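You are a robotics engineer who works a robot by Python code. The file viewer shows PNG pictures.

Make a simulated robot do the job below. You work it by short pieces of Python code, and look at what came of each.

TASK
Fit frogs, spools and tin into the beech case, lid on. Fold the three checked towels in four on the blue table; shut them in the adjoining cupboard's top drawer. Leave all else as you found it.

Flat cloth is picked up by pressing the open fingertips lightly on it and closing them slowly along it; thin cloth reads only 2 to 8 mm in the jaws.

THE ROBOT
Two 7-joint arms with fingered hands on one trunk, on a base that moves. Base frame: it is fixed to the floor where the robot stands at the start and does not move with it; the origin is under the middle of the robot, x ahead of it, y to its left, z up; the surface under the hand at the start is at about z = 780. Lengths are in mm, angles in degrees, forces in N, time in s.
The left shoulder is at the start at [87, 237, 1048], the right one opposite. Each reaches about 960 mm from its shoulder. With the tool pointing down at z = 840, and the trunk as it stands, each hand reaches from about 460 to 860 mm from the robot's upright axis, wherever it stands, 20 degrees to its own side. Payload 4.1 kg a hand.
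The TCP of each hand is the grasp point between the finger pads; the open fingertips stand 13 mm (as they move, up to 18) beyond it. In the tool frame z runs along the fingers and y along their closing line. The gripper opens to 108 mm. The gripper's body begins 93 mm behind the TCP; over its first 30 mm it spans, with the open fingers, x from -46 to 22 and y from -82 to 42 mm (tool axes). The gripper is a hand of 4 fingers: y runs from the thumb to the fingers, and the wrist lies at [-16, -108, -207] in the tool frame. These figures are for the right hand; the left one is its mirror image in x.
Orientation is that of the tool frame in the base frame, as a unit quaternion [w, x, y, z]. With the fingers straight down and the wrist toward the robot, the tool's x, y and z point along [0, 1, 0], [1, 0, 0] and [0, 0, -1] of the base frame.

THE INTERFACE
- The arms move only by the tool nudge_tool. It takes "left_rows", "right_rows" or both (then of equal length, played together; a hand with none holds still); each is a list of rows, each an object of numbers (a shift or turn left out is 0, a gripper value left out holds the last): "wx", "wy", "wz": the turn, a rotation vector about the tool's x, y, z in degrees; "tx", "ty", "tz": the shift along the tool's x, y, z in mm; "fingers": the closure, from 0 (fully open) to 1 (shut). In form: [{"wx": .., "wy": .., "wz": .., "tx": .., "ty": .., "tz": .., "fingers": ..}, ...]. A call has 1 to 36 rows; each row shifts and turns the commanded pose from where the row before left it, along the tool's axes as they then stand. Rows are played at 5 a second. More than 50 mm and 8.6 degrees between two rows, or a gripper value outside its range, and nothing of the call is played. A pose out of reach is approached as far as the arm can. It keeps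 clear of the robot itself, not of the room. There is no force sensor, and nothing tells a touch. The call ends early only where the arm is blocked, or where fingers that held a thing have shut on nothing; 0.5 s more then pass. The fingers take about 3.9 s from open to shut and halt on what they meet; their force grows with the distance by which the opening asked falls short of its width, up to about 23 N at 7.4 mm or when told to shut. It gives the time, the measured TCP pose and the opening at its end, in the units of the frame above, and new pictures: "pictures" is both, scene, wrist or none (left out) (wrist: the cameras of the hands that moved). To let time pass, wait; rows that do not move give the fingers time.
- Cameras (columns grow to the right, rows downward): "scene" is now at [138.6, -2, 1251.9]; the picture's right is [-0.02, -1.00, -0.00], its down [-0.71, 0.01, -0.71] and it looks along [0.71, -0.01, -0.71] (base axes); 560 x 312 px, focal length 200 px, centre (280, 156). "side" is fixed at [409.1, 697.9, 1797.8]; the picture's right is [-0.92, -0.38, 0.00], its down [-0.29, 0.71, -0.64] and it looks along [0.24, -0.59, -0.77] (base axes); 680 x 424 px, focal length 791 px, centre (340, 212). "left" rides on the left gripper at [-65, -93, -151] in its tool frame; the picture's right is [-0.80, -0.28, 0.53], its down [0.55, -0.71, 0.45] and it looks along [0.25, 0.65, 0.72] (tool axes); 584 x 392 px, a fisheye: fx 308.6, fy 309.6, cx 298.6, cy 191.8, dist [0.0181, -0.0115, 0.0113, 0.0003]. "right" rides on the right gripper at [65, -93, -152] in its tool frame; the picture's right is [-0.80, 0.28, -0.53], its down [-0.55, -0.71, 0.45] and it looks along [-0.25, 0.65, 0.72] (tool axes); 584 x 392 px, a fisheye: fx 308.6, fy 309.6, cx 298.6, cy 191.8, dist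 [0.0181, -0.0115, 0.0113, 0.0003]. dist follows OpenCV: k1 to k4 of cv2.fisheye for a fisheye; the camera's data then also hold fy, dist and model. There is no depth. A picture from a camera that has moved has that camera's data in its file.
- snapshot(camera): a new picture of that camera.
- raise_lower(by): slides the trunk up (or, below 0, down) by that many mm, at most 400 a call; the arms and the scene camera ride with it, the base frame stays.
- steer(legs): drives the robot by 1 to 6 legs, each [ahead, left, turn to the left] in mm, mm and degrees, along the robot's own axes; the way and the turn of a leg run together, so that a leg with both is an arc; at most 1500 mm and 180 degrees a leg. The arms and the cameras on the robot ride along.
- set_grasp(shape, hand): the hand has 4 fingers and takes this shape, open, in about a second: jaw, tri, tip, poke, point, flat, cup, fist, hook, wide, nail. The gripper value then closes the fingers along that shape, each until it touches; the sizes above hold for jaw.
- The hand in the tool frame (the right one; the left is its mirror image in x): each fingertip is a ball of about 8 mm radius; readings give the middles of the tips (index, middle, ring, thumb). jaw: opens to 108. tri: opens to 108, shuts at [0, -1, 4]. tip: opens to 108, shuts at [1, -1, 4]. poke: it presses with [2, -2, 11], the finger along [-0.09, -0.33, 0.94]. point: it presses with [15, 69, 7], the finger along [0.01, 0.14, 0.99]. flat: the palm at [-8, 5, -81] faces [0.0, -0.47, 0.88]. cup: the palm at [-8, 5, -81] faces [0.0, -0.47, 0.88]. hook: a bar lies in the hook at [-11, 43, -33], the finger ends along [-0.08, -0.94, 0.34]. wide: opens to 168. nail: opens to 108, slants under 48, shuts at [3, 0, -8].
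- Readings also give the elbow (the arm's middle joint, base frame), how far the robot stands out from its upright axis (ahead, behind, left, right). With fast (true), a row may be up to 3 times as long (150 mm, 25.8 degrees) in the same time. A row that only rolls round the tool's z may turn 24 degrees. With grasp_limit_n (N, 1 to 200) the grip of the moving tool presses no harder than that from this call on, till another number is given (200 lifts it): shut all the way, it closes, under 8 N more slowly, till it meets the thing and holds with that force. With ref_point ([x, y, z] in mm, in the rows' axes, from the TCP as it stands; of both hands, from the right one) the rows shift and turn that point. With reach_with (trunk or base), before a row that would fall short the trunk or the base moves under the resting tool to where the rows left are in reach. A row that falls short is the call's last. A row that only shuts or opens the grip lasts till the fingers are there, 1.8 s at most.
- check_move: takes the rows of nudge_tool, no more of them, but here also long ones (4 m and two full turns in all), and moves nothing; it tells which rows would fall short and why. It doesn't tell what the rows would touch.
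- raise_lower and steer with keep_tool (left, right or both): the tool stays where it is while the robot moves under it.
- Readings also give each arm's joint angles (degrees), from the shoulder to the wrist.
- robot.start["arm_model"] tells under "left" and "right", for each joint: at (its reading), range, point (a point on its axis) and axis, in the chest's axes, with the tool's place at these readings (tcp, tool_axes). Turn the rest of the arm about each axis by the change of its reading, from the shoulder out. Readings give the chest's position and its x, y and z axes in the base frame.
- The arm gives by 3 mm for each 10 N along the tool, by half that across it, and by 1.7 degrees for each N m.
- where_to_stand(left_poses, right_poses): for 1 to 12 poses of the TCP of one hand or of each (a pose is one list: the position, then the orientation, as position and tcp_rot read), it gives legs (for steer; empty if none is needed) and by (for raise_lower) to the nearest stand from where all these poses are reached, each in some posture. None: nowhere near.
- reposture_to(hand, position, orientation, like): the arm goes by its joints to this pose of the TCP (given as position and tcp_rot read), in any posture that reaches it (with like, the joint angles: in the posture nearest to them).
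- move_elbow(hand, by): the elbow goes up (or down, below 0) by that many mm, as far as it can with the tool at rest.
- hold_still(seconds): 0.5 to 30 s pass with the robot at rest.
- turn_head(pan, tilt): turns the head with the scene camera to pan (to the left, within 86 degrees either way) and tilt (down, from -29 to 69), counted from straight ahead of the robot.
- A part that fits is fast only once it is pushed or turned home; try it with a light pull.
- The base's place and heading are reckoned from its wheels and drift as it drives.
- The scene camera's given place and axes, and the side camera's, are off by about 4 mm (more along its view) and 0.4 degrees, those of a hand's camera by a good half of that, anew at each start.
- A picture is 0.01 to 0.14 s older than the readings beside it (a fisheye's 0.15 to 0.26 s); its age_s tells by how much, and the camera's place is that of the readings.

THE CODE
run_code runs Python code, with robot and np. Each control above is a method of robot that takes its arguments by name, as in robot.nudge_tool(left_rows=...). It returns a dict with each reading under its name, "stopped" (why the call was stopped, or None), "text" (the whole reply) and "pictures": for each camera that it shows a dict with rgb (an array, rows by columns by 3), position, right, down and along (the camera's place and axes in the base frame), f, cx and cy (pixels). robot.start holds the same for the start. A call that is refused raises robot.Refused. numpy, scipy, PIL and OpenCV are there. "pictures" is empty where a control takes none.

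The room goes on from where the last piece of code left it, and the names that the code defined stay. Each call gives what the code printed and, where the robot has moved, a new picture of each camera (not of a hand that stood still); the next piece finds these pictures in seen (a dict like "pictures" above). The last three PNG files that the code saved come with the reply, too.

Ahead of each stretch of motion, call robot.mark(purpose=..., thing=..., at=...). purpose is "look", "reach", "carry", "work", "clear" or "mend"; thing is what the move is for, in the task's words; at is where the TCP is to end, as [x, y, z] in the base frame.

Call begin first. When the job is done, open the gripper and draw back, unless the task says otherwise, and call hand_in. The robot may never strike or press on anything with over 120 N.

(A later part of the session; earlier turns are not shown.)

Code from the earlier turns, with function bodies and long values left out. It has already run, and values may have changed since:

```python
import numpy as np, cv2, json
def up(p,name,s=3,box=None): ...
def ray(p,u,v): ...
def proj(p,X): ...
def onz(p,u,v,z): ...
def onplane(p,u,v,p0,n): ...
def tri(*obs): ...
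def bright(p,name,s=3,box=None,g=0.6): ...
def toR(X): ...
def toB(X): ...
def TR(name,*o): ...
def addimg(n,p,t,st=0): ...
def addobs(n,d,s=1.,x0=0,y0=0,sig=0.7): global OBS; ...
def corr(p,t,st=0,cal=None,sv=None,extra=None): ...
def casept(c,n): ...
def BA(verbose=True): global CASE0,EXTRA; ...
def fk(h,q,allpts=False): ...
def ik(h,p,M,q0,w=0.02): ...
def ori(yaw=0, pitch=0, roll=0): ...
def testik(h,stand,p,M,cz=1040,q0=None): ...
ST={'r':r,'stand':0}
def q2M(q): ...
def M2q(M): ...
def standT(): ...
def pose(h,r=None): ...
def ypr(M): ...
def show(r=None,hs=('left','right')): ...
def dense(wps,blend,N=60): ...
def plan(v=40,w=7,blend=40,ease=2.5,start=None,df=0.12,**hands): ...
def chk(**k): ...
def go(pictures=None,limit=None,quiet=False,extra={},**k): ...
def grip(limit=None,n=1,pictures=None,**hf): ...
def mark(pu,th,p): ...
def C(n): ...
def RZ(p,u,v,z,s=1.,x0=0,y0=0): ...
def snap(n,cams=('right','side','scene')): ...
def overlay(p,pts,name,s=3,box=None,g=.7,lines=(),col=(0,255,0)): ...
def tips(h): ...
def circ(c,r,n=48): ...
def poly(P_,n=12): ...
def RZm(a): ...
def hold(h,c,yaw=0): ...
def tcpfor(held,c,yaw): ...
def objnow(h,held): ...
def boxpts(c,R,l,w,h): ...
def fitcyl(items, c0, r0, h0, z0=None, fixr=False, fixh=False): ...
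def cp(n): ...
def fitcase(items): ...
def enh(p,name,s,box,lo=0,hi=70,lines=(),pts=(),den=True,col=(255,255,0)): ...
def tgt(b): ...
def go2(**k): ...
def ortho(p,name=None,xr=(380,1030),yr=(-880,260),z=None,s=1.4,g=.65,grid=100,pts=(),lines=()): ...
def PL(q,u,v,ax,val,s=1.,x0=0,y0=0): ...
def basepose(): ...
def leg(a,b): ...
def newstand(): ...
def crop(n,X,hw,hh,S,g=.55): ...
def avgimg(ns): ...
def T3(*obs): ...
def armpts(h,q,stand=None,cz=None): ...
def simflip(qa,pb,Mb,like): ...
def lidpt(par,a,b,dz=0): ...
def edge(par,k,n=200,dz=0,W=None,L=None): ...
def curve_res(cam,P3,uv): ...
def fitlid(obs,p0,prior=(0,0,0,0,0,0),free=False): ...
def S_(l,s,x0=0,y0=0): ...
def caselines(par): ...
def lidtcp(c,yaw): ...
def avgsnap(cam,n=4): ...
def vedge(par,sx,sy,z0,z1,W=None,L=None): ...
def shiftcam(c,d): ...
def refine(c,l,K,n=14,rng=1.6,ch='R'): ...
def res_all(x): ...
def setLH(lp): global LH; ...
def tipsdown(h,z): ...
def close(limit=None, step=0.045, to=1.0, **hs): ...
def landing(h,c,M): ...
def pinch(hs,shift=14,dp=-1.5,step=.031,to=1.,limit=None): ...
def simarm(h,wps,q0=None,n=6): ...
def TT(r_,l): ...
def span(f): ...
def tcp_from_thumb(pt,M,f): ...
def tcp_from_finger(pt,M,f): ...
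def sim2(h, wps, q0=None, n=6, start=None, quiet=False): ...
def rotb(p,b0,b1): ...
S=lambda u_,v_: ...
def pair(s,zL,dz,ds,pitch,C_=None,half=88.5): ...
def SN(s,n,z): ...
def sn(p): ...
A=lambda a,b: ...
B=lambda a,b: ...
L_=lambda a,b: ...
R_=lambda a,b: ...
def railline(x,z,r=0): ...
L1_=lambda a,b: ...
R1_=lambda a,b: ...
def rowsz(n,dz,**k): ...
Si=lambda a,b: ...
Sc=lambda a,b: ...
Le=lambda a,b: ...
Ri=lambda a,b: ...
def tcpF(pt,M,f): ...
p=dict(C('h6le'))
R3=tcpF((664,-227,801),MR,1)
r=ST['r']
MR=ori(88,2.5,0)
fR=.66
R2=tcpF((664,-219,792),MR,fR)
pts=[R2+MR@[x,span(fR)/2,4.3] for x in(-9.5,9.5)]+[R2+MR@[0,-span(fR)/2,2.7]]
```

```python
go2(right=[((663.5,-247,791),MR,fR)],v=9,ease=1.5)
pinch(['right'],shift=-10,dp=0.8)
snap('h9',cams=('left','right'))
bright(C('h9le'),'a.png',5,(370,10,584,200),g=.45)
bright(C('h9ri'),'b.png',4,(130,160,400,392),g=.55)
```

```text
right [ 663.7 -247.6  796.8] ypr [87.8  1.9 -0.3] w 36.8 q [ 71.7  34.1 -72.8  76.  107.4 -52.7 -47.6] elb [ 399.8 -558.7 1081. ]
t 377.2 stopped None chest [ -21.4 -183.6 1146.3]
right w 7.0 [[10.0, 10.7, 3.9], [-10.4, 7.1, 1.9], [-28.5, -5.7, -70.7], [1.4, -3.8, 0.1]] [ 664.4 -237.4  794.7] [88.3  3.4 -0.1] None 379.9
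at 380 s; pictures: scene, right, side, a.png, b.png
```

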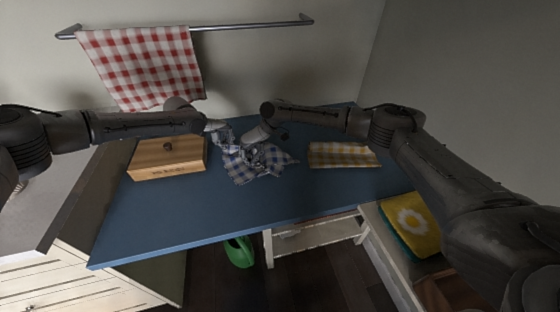

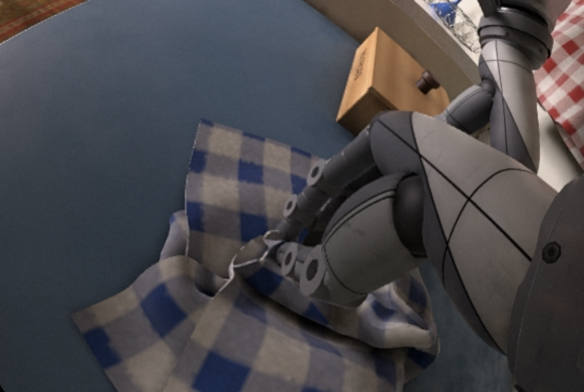

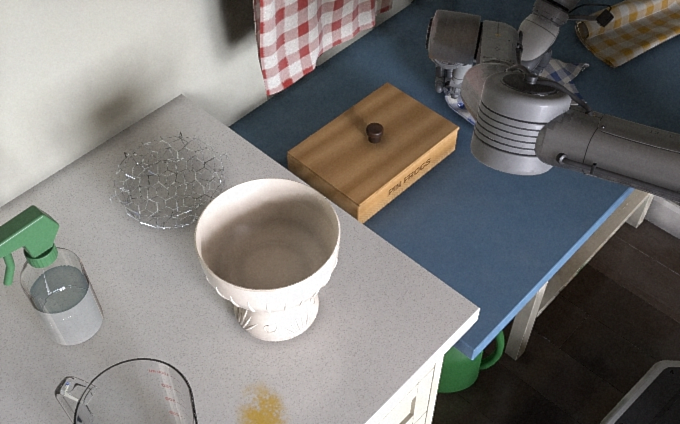

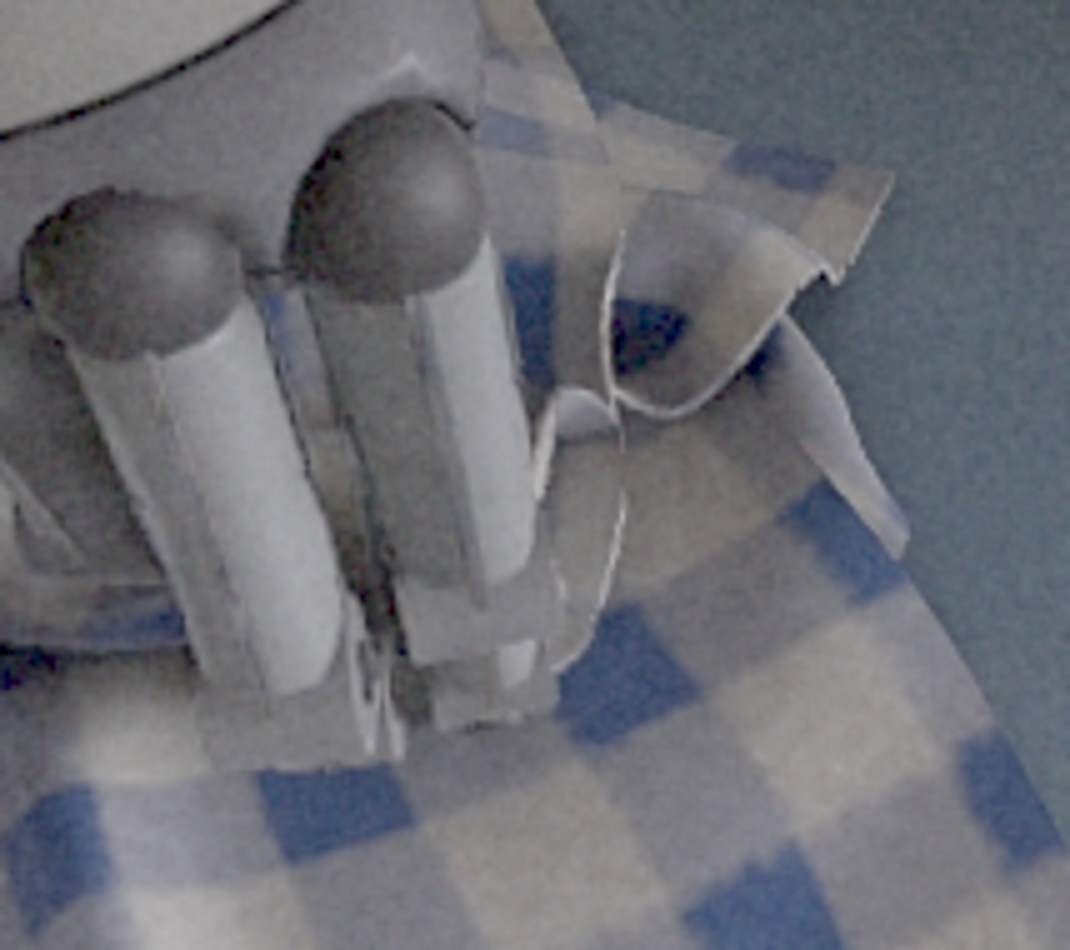

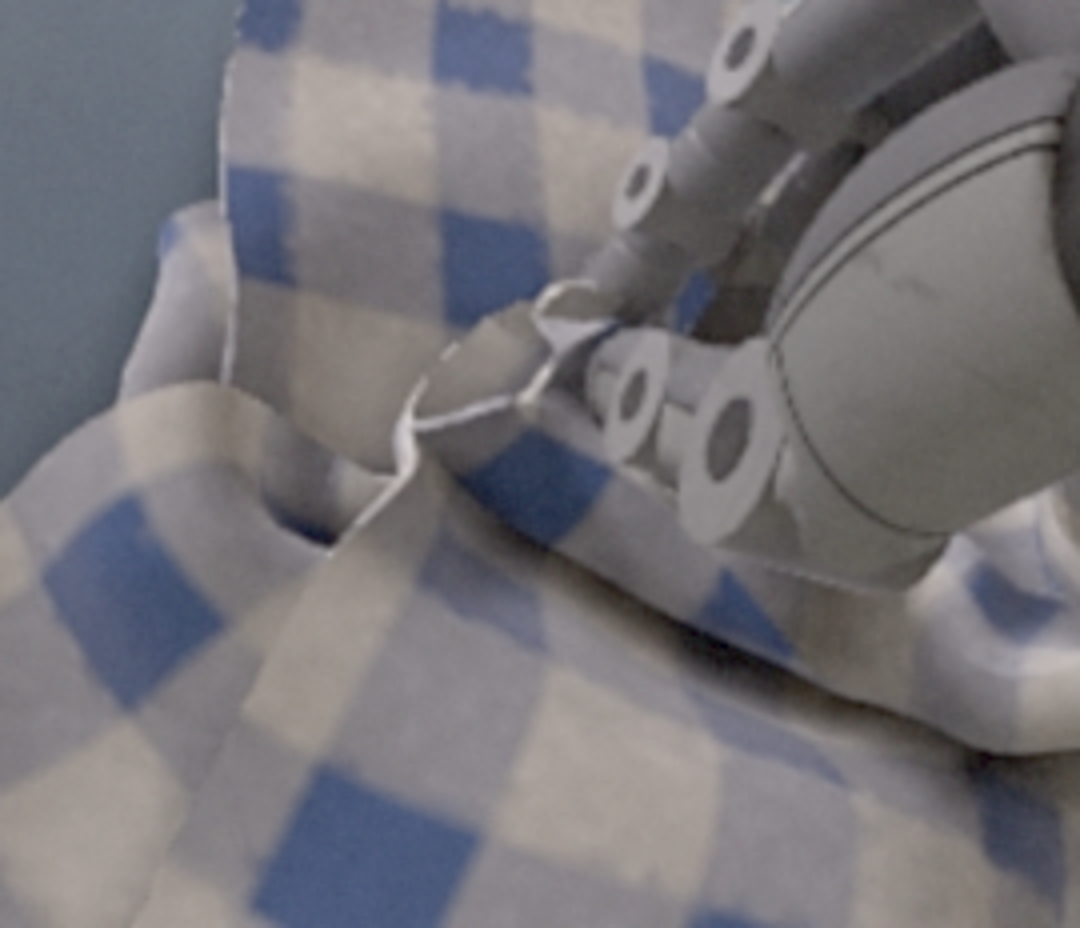

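```python
go2(left=[((748,-150,840),ori(-62,0,0),1),((750,-190,900),ori(-80,0,0),1)],right=[((655,-245,835),ori(88,2,0),1),((560,-250,905),ori(90,0,0),1)],v=[12,22],blend=20)
r=ST['r'];print(r['left_fingertips'],r['right_fingertips'])
snap('i0',cams=('scene','left','right','side'))
bright(C('i0le'),'a.png',2,g=.45)
bright(C('i0ri'),'b.png',2,g=.55)
p=dict(C('i0sc'));p['rgb']=avgsnap('scene',6)
bright(p,'c.png',7,(190,90,340,220),g=.5)
```

```text
left [ 750.1 -191.1  899.2] ypr [-79.7  -0.1  -0.1] w 7.7 q [ 83.3  34.6 -75.5  64.8 112.  -54.7 -37.2] elb [ 460.4  110.4 1157. ]
right [ 560.  -249.6  901. ] ypr [89.8 -0.1 -0.1] w 0.0 q [ 79.   49.6 -75.7 108.4 103.  -49.7 -25.5] elb [ 371.1 -633.4 1162. ]
t 382.8 stopped None chest [ -19.2 -183.9 1146.8]
[[-10.1, 11.6, 3.8], [10.7, 11.2, 2.4], [26.9, 7.8, 0.7], [-2.0, -2.0, 0.1]] [[3.5, 11.7, 6.3], [-12.1, 0.3, 1.4], [-28.5, -5.7, -70.7], [2.3, -1.7, 0.7]]
at 383 s; pictures: scene, right, left, side, a.png, b.png, c.png
```

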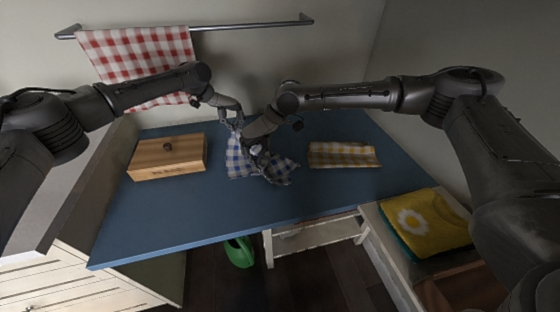

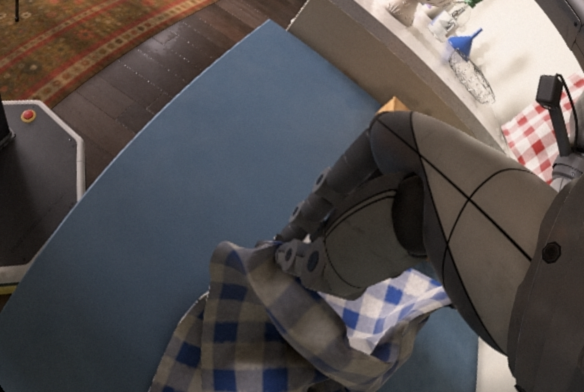

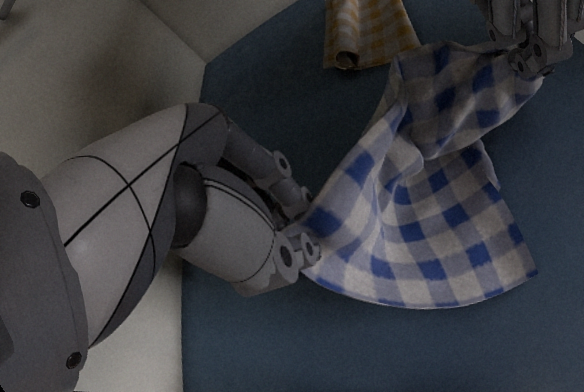

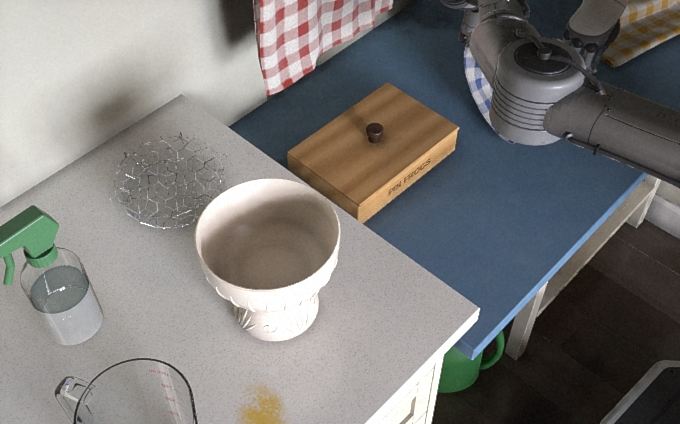

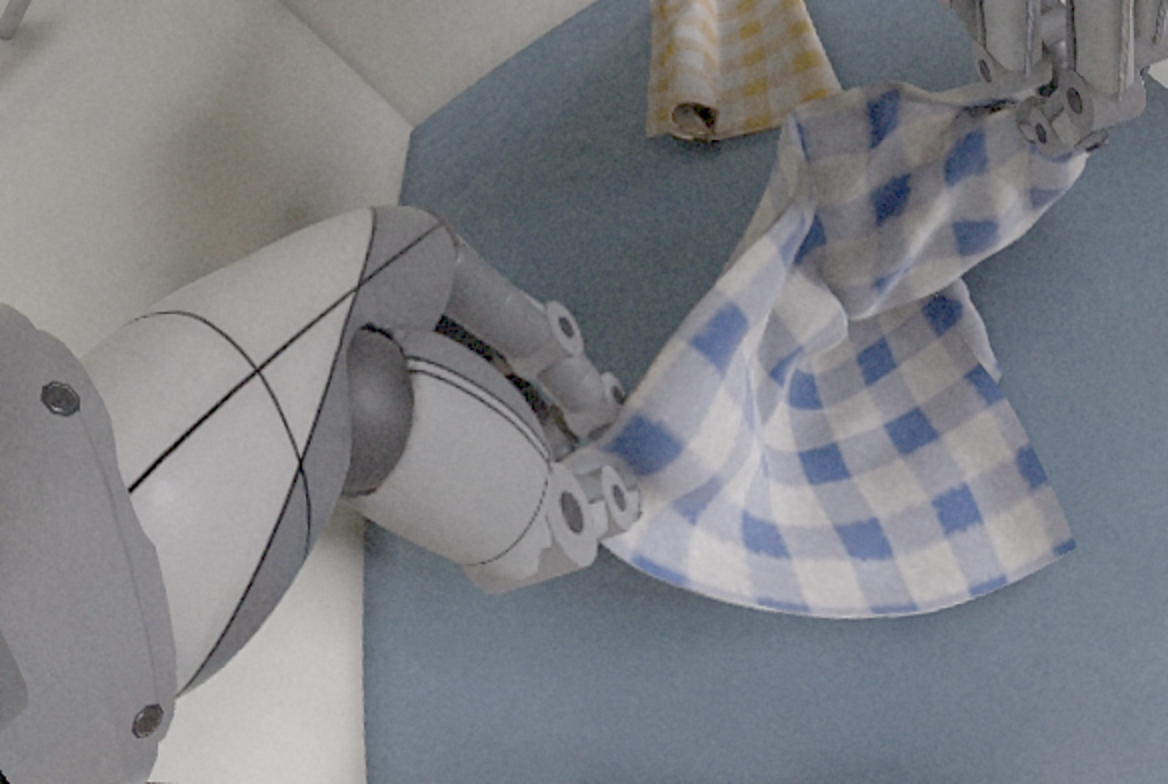

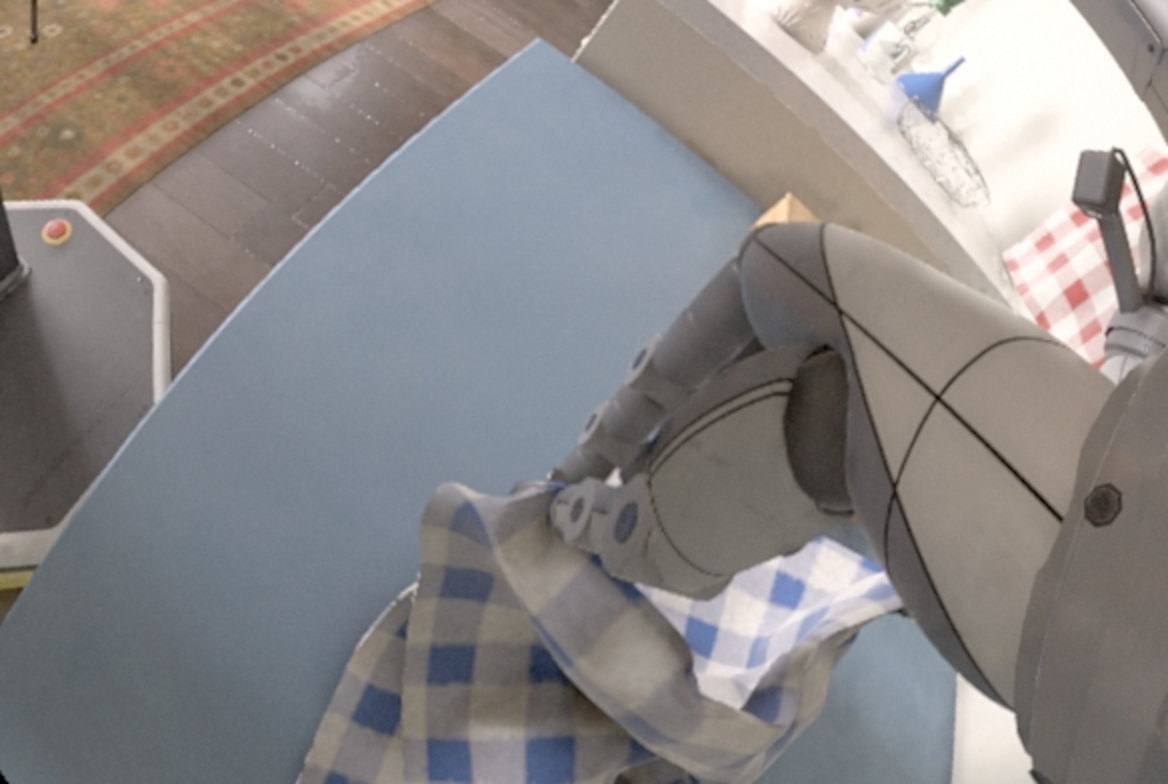

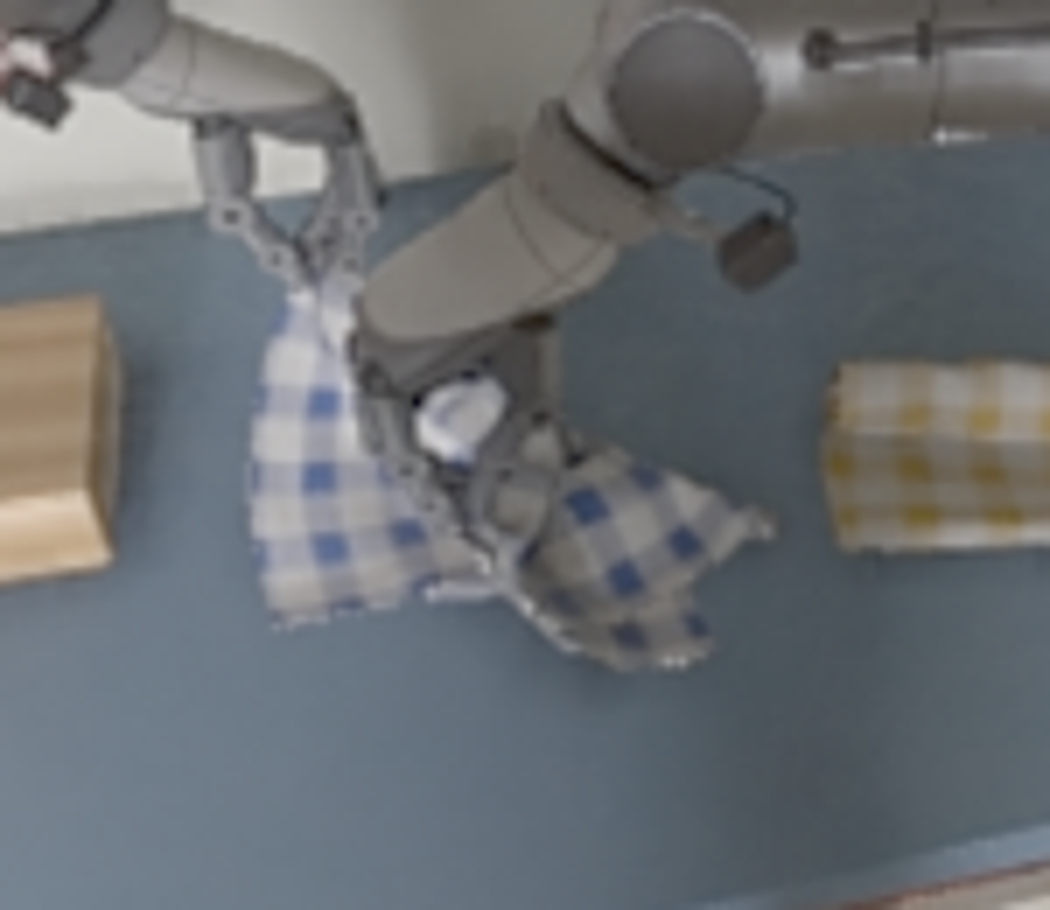

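```python
Wl=[((735,-185,1000),ori(-88,0,0),1),((718,-170,1085),ori(-90,0,0),1)]
Wr=[((500,-215,1000),ori(90,0,0),1),((452,-170,1085),ori(90,0,0),1)]
simarm('left',[w[:2] for w in Wl]);simarm('right',[w[:2] for w in Wr])
go2(left=Wl,right=Wr,v=20,blend=30)
r=ST['r'];print(r['left_fingertips'],r['right_fingertips'])
snap('i1',cams=('scene','left','right','side'))
bright(C('i1le'),'a.png',2,g=.45)
bright(C('i1ri'),'b.png',2,g=.55)
p=dict(C('i1si'));p['rgb']=avgsnap('side',4)
bright(p,'c.png',4,(430,0,680,230),g=.6)
```

```text
left [ 735 -185 1000] q [ 89.  37. -71.  63. 118. -67. -44.] e 0.0 el [ 460.  111. 1203.] wr [ 747.  -76. 1207.]
left [ 718 -170 1085] q [ 95.  41. -68.  65. 121. -74. -42.] e 0.0 el [ 450.  125. 1248.] wr [ 734.  -62. 1292.]
right [ 500 -215 1000] q [ 87.  52. -72. 119. 105. -52. -12.] e 0.0 el [ 368. -633. 1222.] wr [ 516. -323. 1207.]
right [ 452 -170 1085] q [ 97.  51. -68. 123. 109. -54.  -1.] e 0.0 el [ 370. -607. 1277.] wr [ 468. -278. 1292.]
left [ 717.1 -169.7 1084.9] ypr [-90.2  -0.    0.1] w 3.2 q [ 94.8  41.7 -67.8  67.1 121.  -73.2 -41.2] elb [ 447.   132.1 1249. ]
right [ 452.  -169.9 1085. ] ypr [90.3 -0.1  0.3] w 0.0 q [ 96.9  50.9 -67.1 123.4 109.3 -54.5  -0.2] elb [ 368.9 -607.5 1276. ]
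t 386.2 stopped None chest [ -19.6 -183.7 1147.1]
[[-9.5, 11.0, 5.0], [10.0, 9.2, 4.5], [26.7, 6.3, 0.6], [-1.5, -3.4, 1.3]] [[3.5, 11.7, 6.3], [-12.1, 0.3, 1.4], [-28.5, -5.7, -70.7], [2.0, -2.6, 2.3]]
at 388 s; pictures: scene, right, left, side, a.png, b.png, c.png
```

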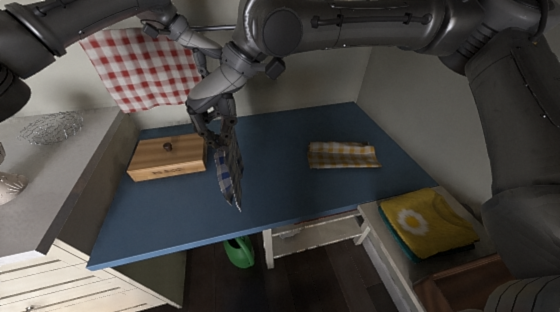

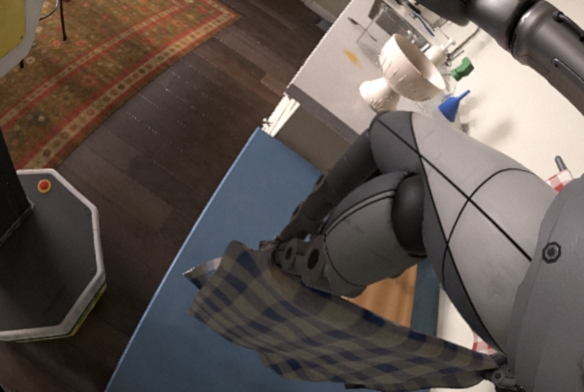

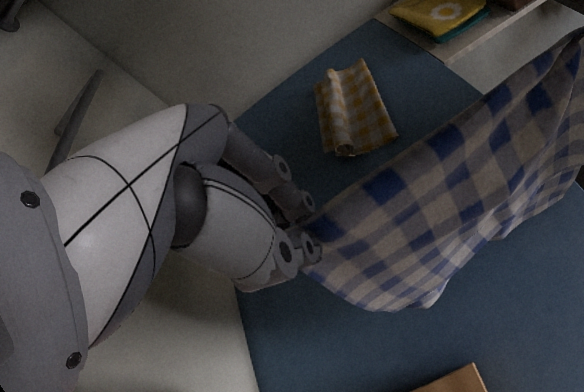

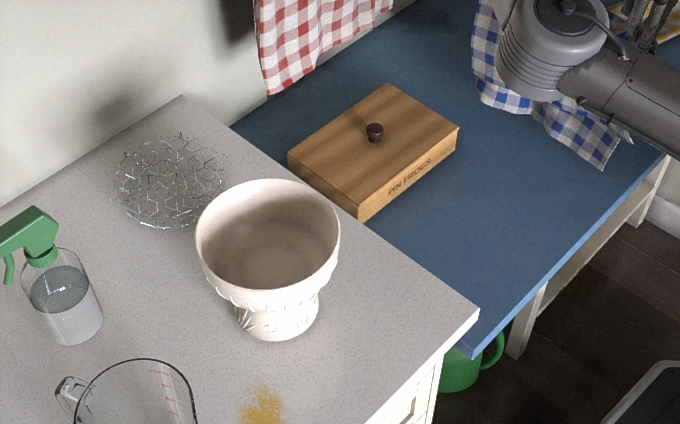

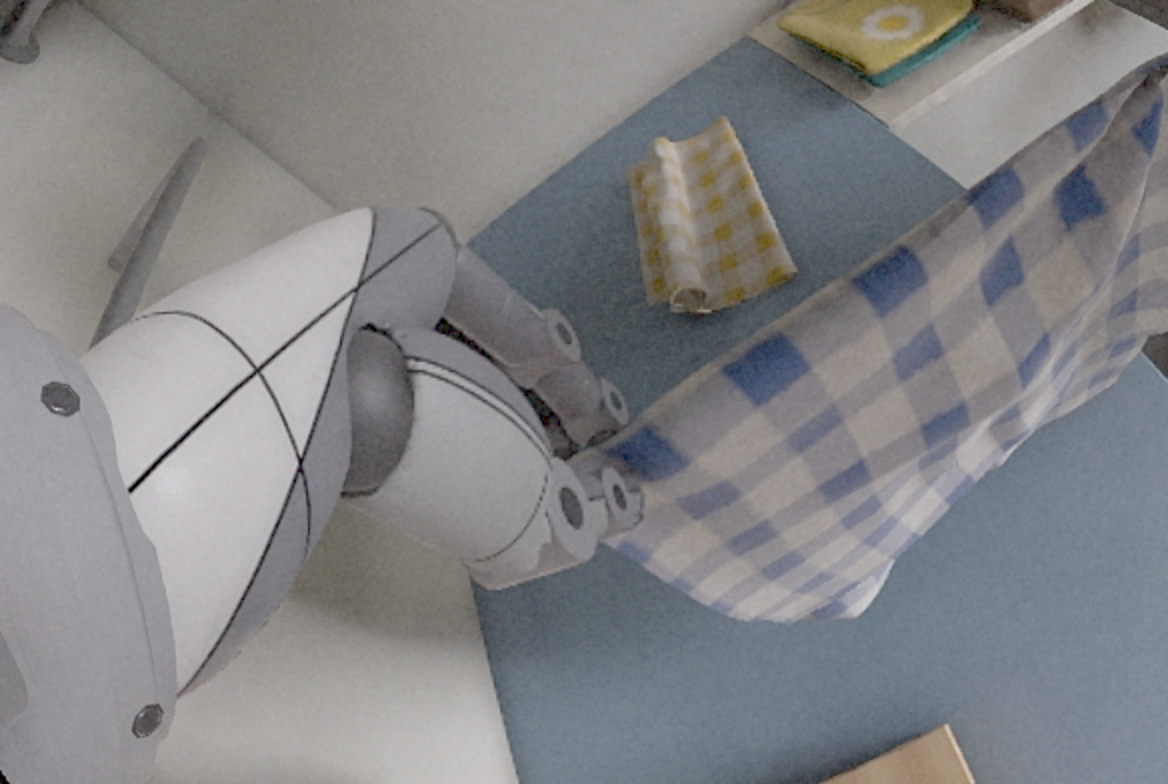

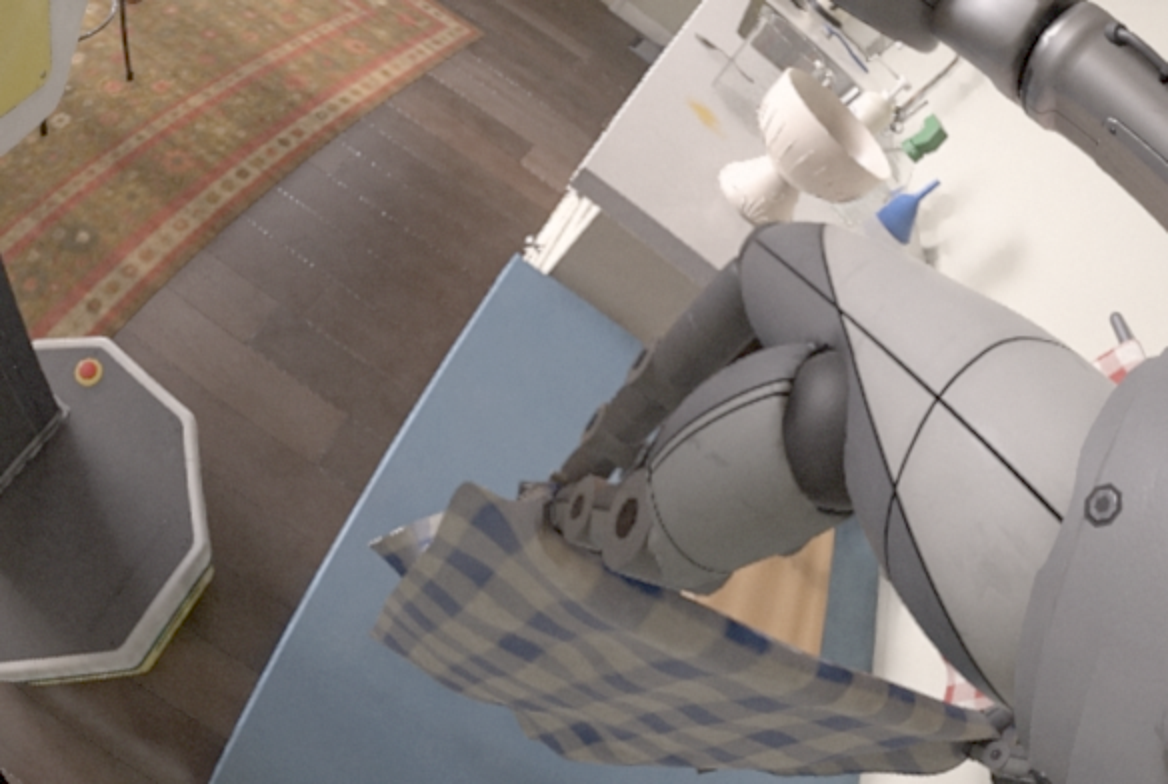

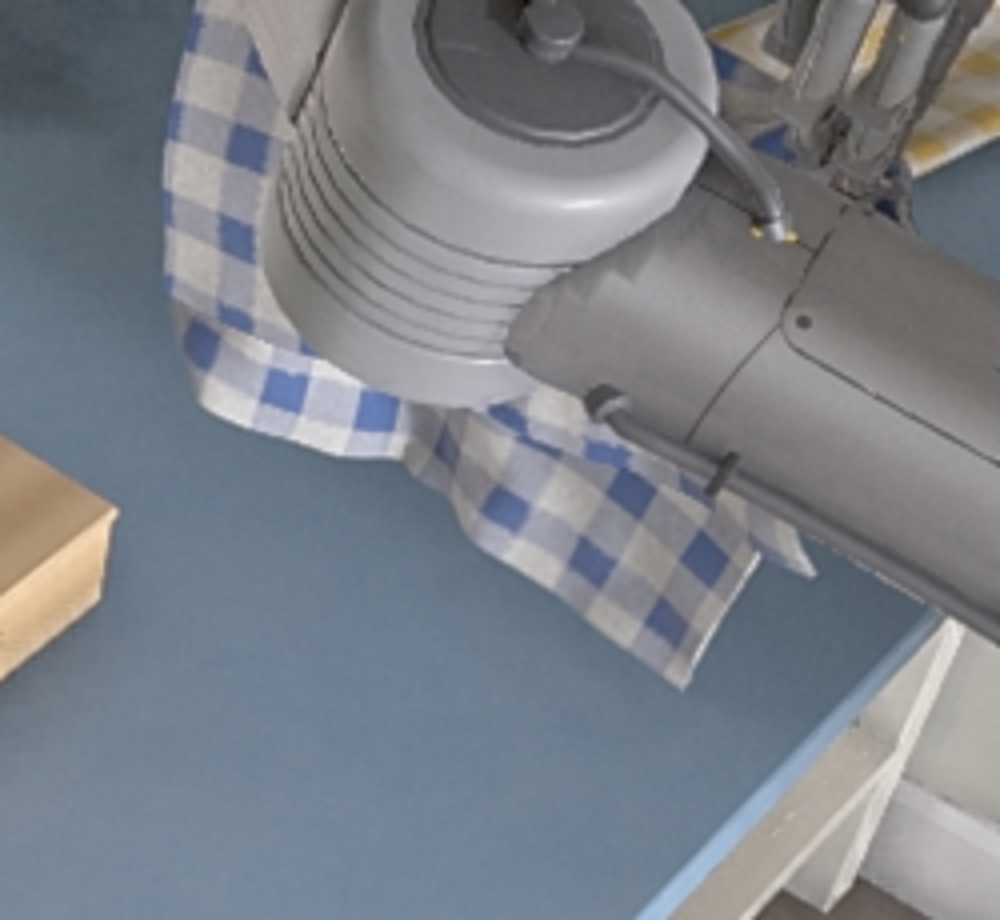

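```python
snap('j0',cams=('scene','side','left','right'))
show()
import inspect
```

```text
left [ 717.1 -169.7 1084.9] ypr [-90.2  -0.    0.1] w 3.2 q [ 94.8  41.7 -67.8  67.1 121.  -73.2 -41.2] elb [ 447.   132.1 1249. ]
right [ 452.  -169.9 1085. ] ypr [90.3 -0.1  0.3] w 0.0 q [ 96.9  50.9 -67.1 123.4 109.3 -54.5  -0.2] elb [ 368.9 -607.5 1276. ]
t 386.2 stopped None chest [ -19.6 -183.7 1147.1]
at 390 s; pictures: none, as the robot has not moved
```

```python
bright(C('j0si'),'a.png',2,None,.7)
bright(C('j0sc'),'b.png',2.4,None,.7)
a=np.concatenate([np.asarray(C('j0le')['rgb']),np.asarray(C('j0ri')['rgb'])],1)
bright({'rgb':a},'c.png',1.4,None,.7)
```

```text
at 390 s; pictures: a.png, b.png, c.png
```

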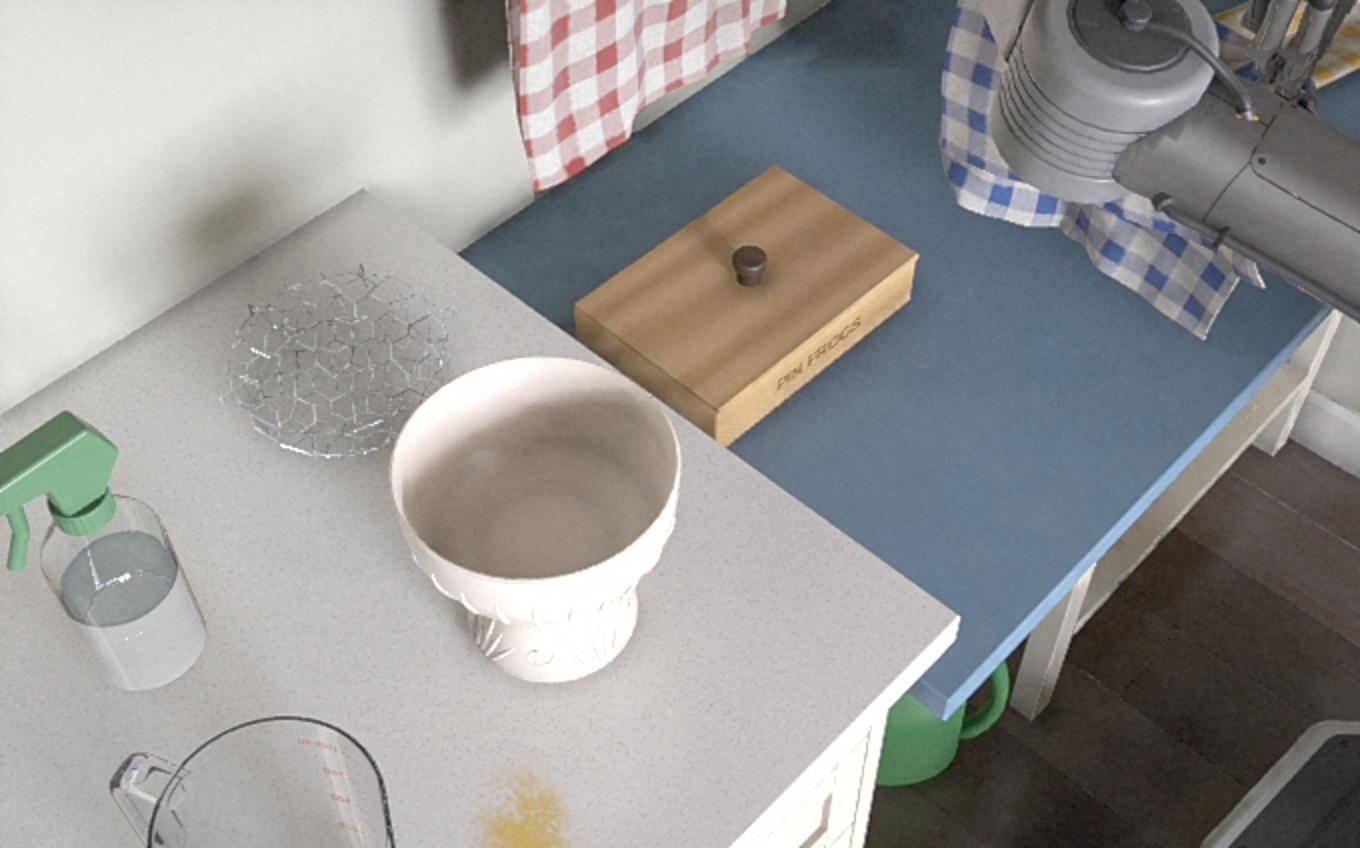

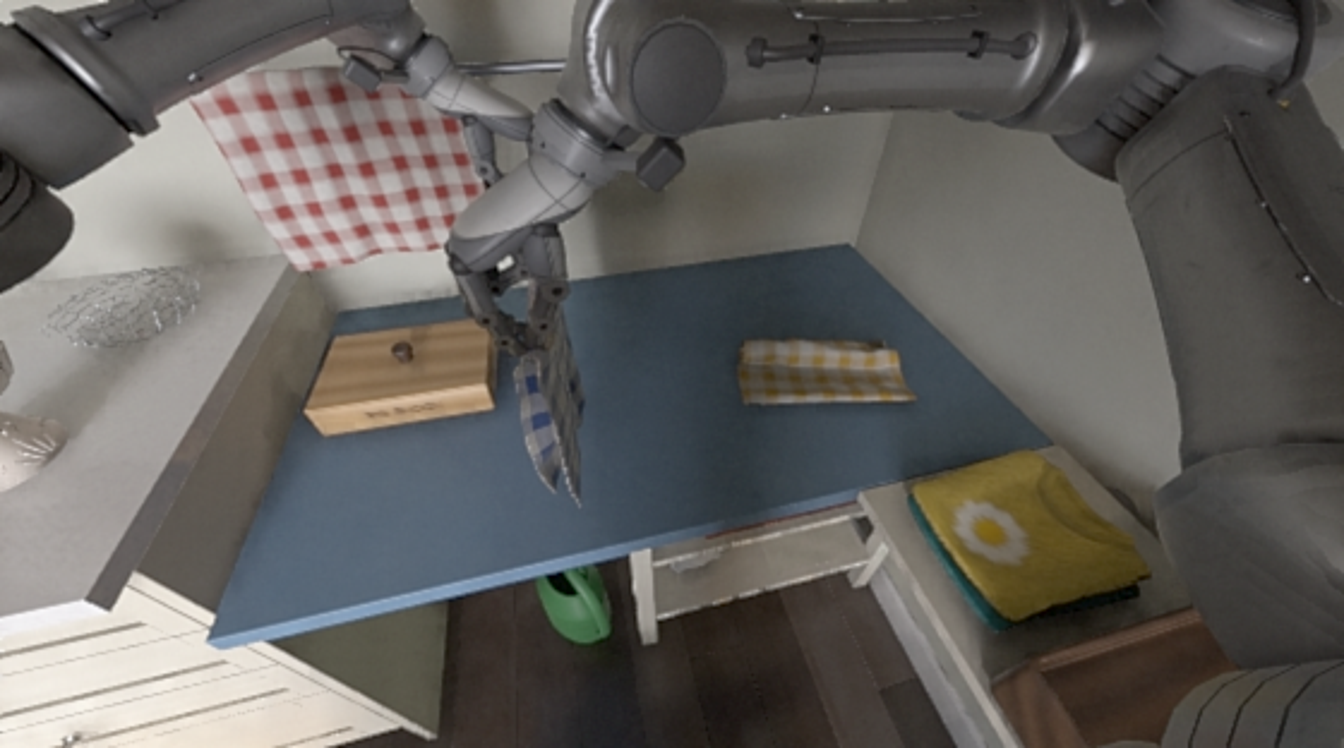

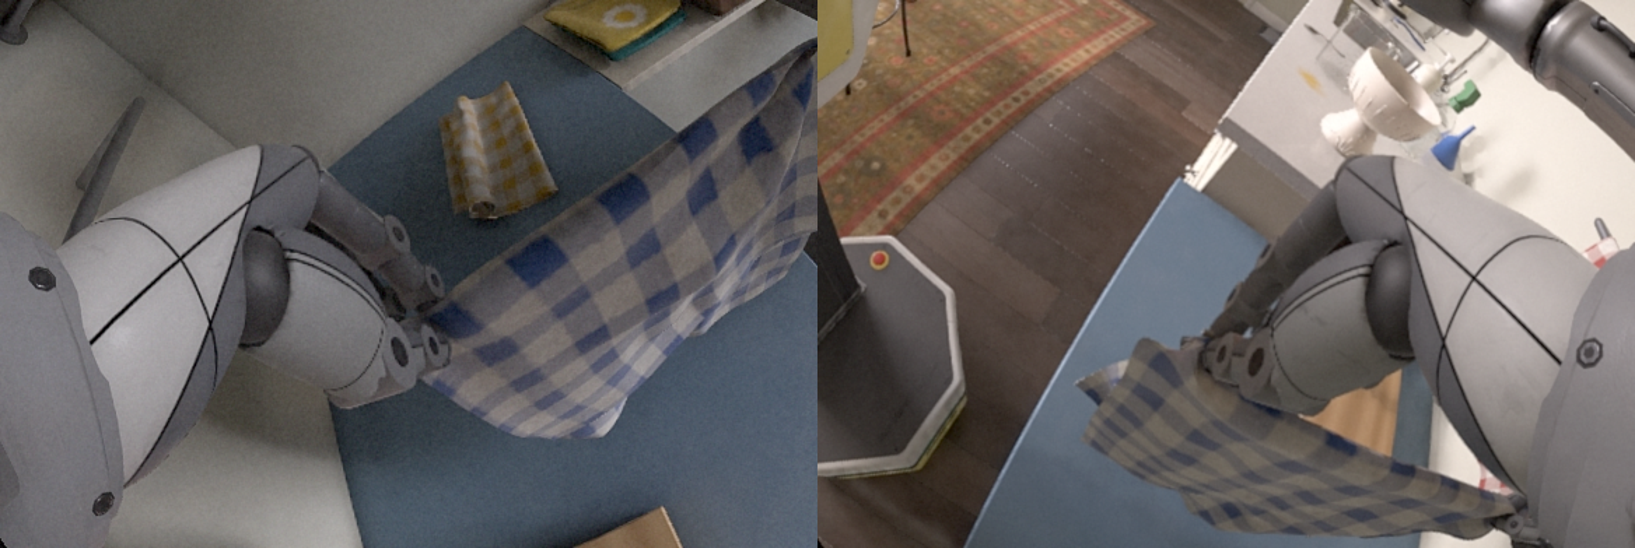

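```python
import time
print(T3(('j0si',1207,337,2,0,0),('j0sc',556,492,2.4,0,0),('j0ri',1086-817.6,442,1.4,0,0)))
print(T3(('j0si',1263,286,2,0,0),('j0sc',579,506,2.4,0,0),('j0ri',1075-817.6,383,1.4,0,0)))
p=dict(C('j0ri'));p['rgb']=avgsnap('right',4);bright(p,'a.png',3.5,(170,200,560,392),.55)
p=dict(C('j0le'));p['rgb']=avgsnap('left',4);bright(p,'b.png',3.5,(270,20,584,330),.55)
p=dict(C('j0si'));bright(p,'c.png',5,(450,0,680,190),.7)
```

```text
(array([ 453.7, -164.2,  828.4]), [9.5, 17.3, 15.2])
(array([ 411.5, -168.5,  895.6]), [7.8, 15.9, 12.4])
at 390 s; pictures: a.png, b.png, c.png
```

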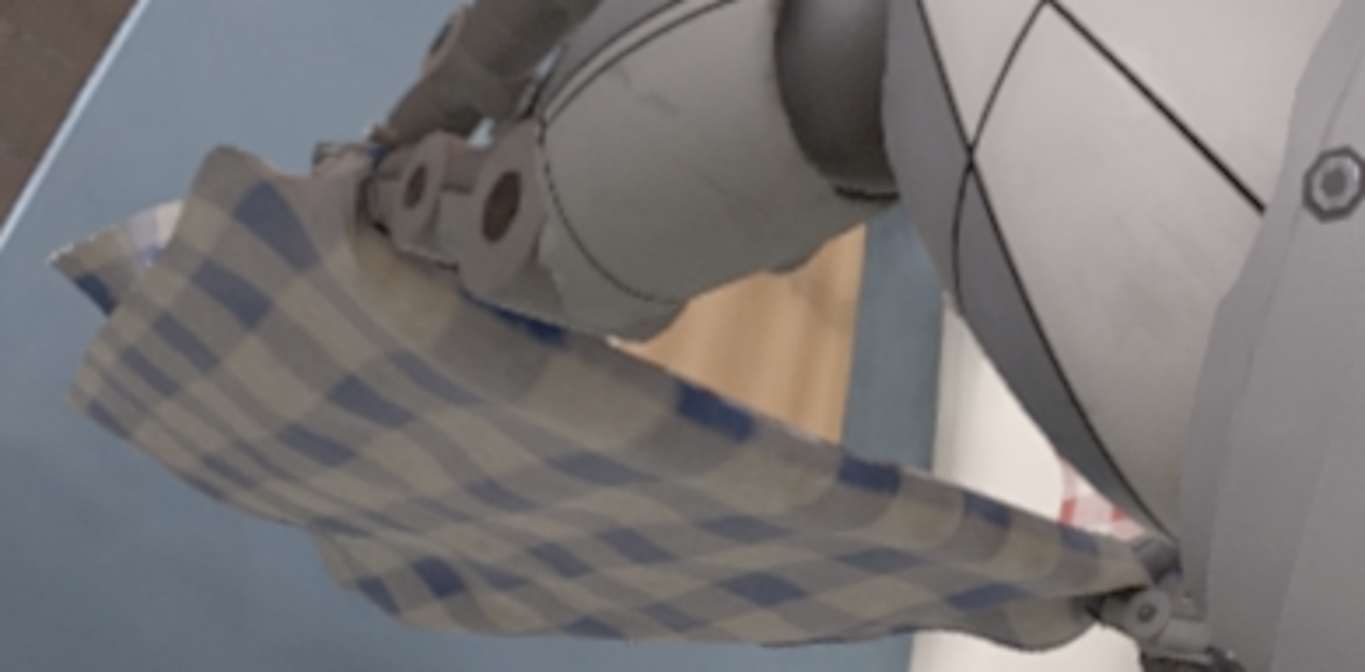

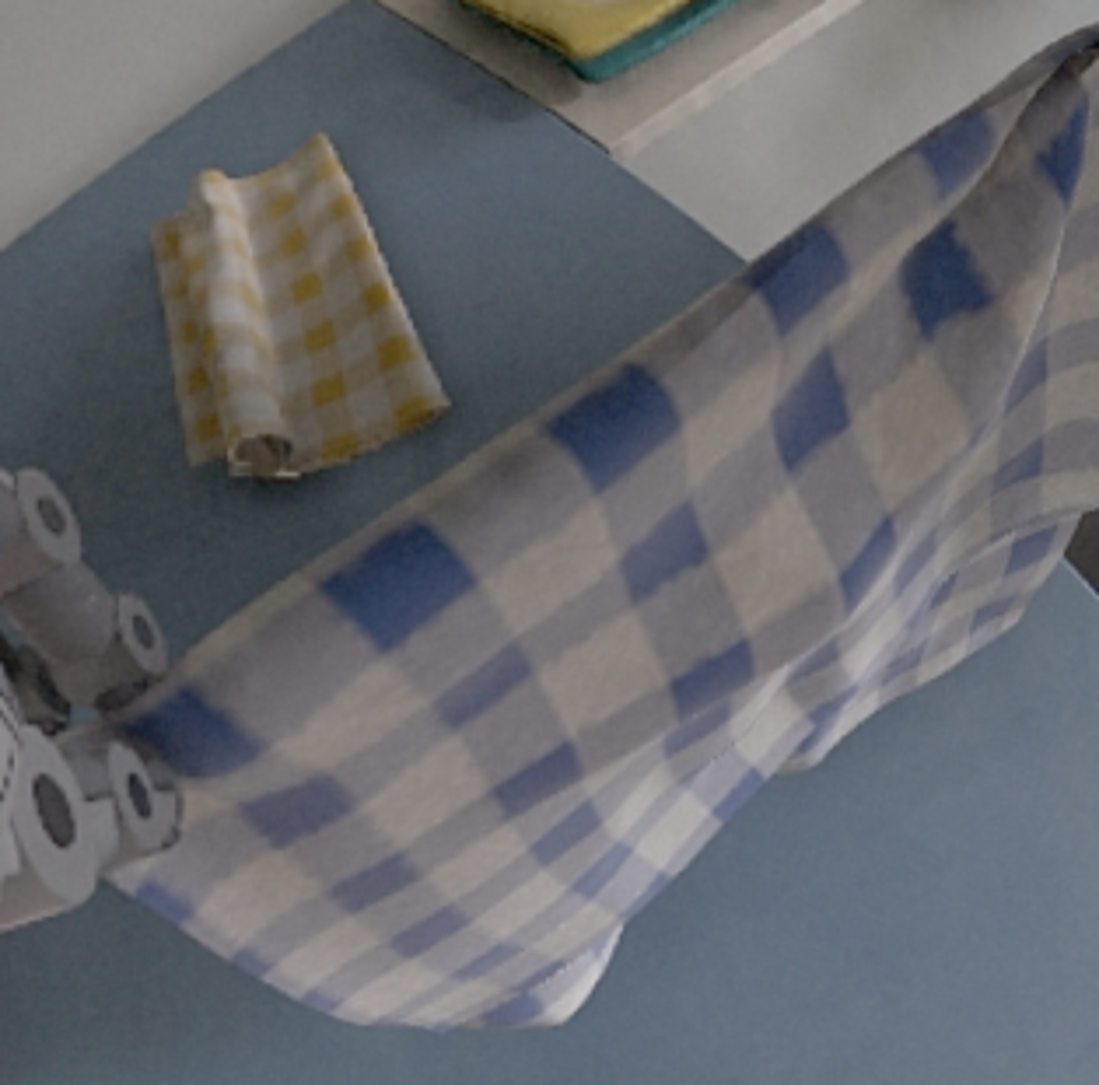

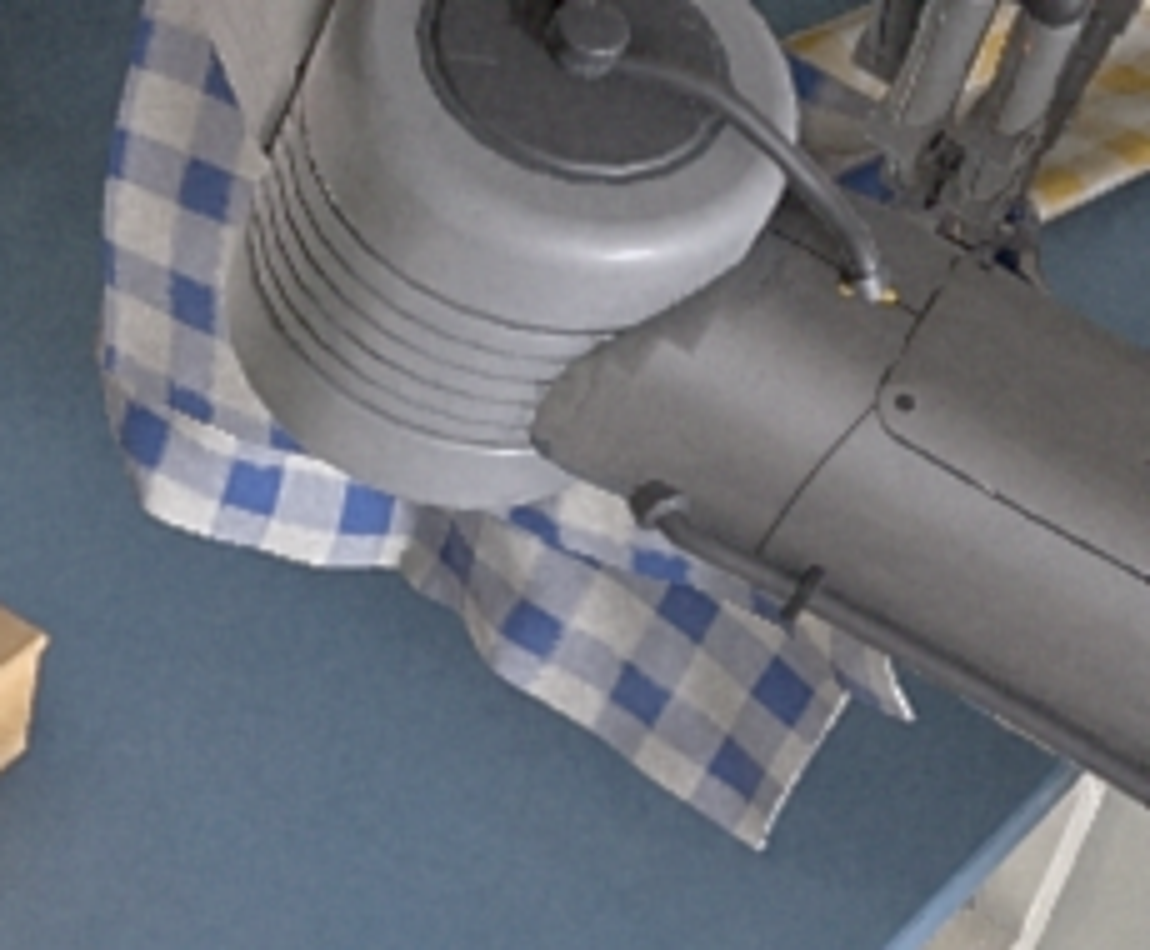

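```python
print('back near',T3(('j0si',1207,337,2,0,0),('j0sc',579,506,2.4,0,0),('j0ri',66,405,3.5,170,200)))
print('front near',T3(('j0si',1263,286,2,0,0),('j0sc',556,492,2.4,0,0),('j0ri',50,260,3.5,170,200)))
print('back far',T3(('j0si',145,510,5,450,0),('j0le',565,1020,3.5,270,20)))
print('front far',T3(('j0si',105,375,5,450,0),('j0le',430,1028,3.5,270,20)),T3(('j0si',105,375,5,450,0),('j0le',360,1022,3.5,270,20)))
for h in ('left','right'): print(h,toR(np.array(ST['r'][h+'_fingertips'])) if False else ST['r'][h+'_fingertips'])
p=dict(C('j0sc'));p['rgb']=avgsnap('scene',4);bright(p,'a.png',9,(190,100,270,225),.6)
```

```text
back near (array([ 451.2, -176.4,  810.1]), [1.6, 1.9, 2.1])
front near (array([ 414.6, -159.2,  906.7]), [1.5, 0.3, 1.3])
back far (array([ 690.5, -148. ,  831.6]), [2.8, 2.8])
front far (array([ 728.7, -165.1,  862. ]), [0.5, 0.5]) (array([ 751.3, -189.2,  836.5]), [6.2, 6.2])
left [[-9.5, 11.0, 5.0], [10.0, 9.2, 4.5], [26.7, 6.3, 0.6], [-1.5, -3.4, 1.3]]
right [[3.5, 11.7, 6.3], [-12.1, 0.3, 1.4], [-28.5, -5.7, -70.7], [2.0, -2.6, 2.3]]
at 390 s; pictures: a.png
```

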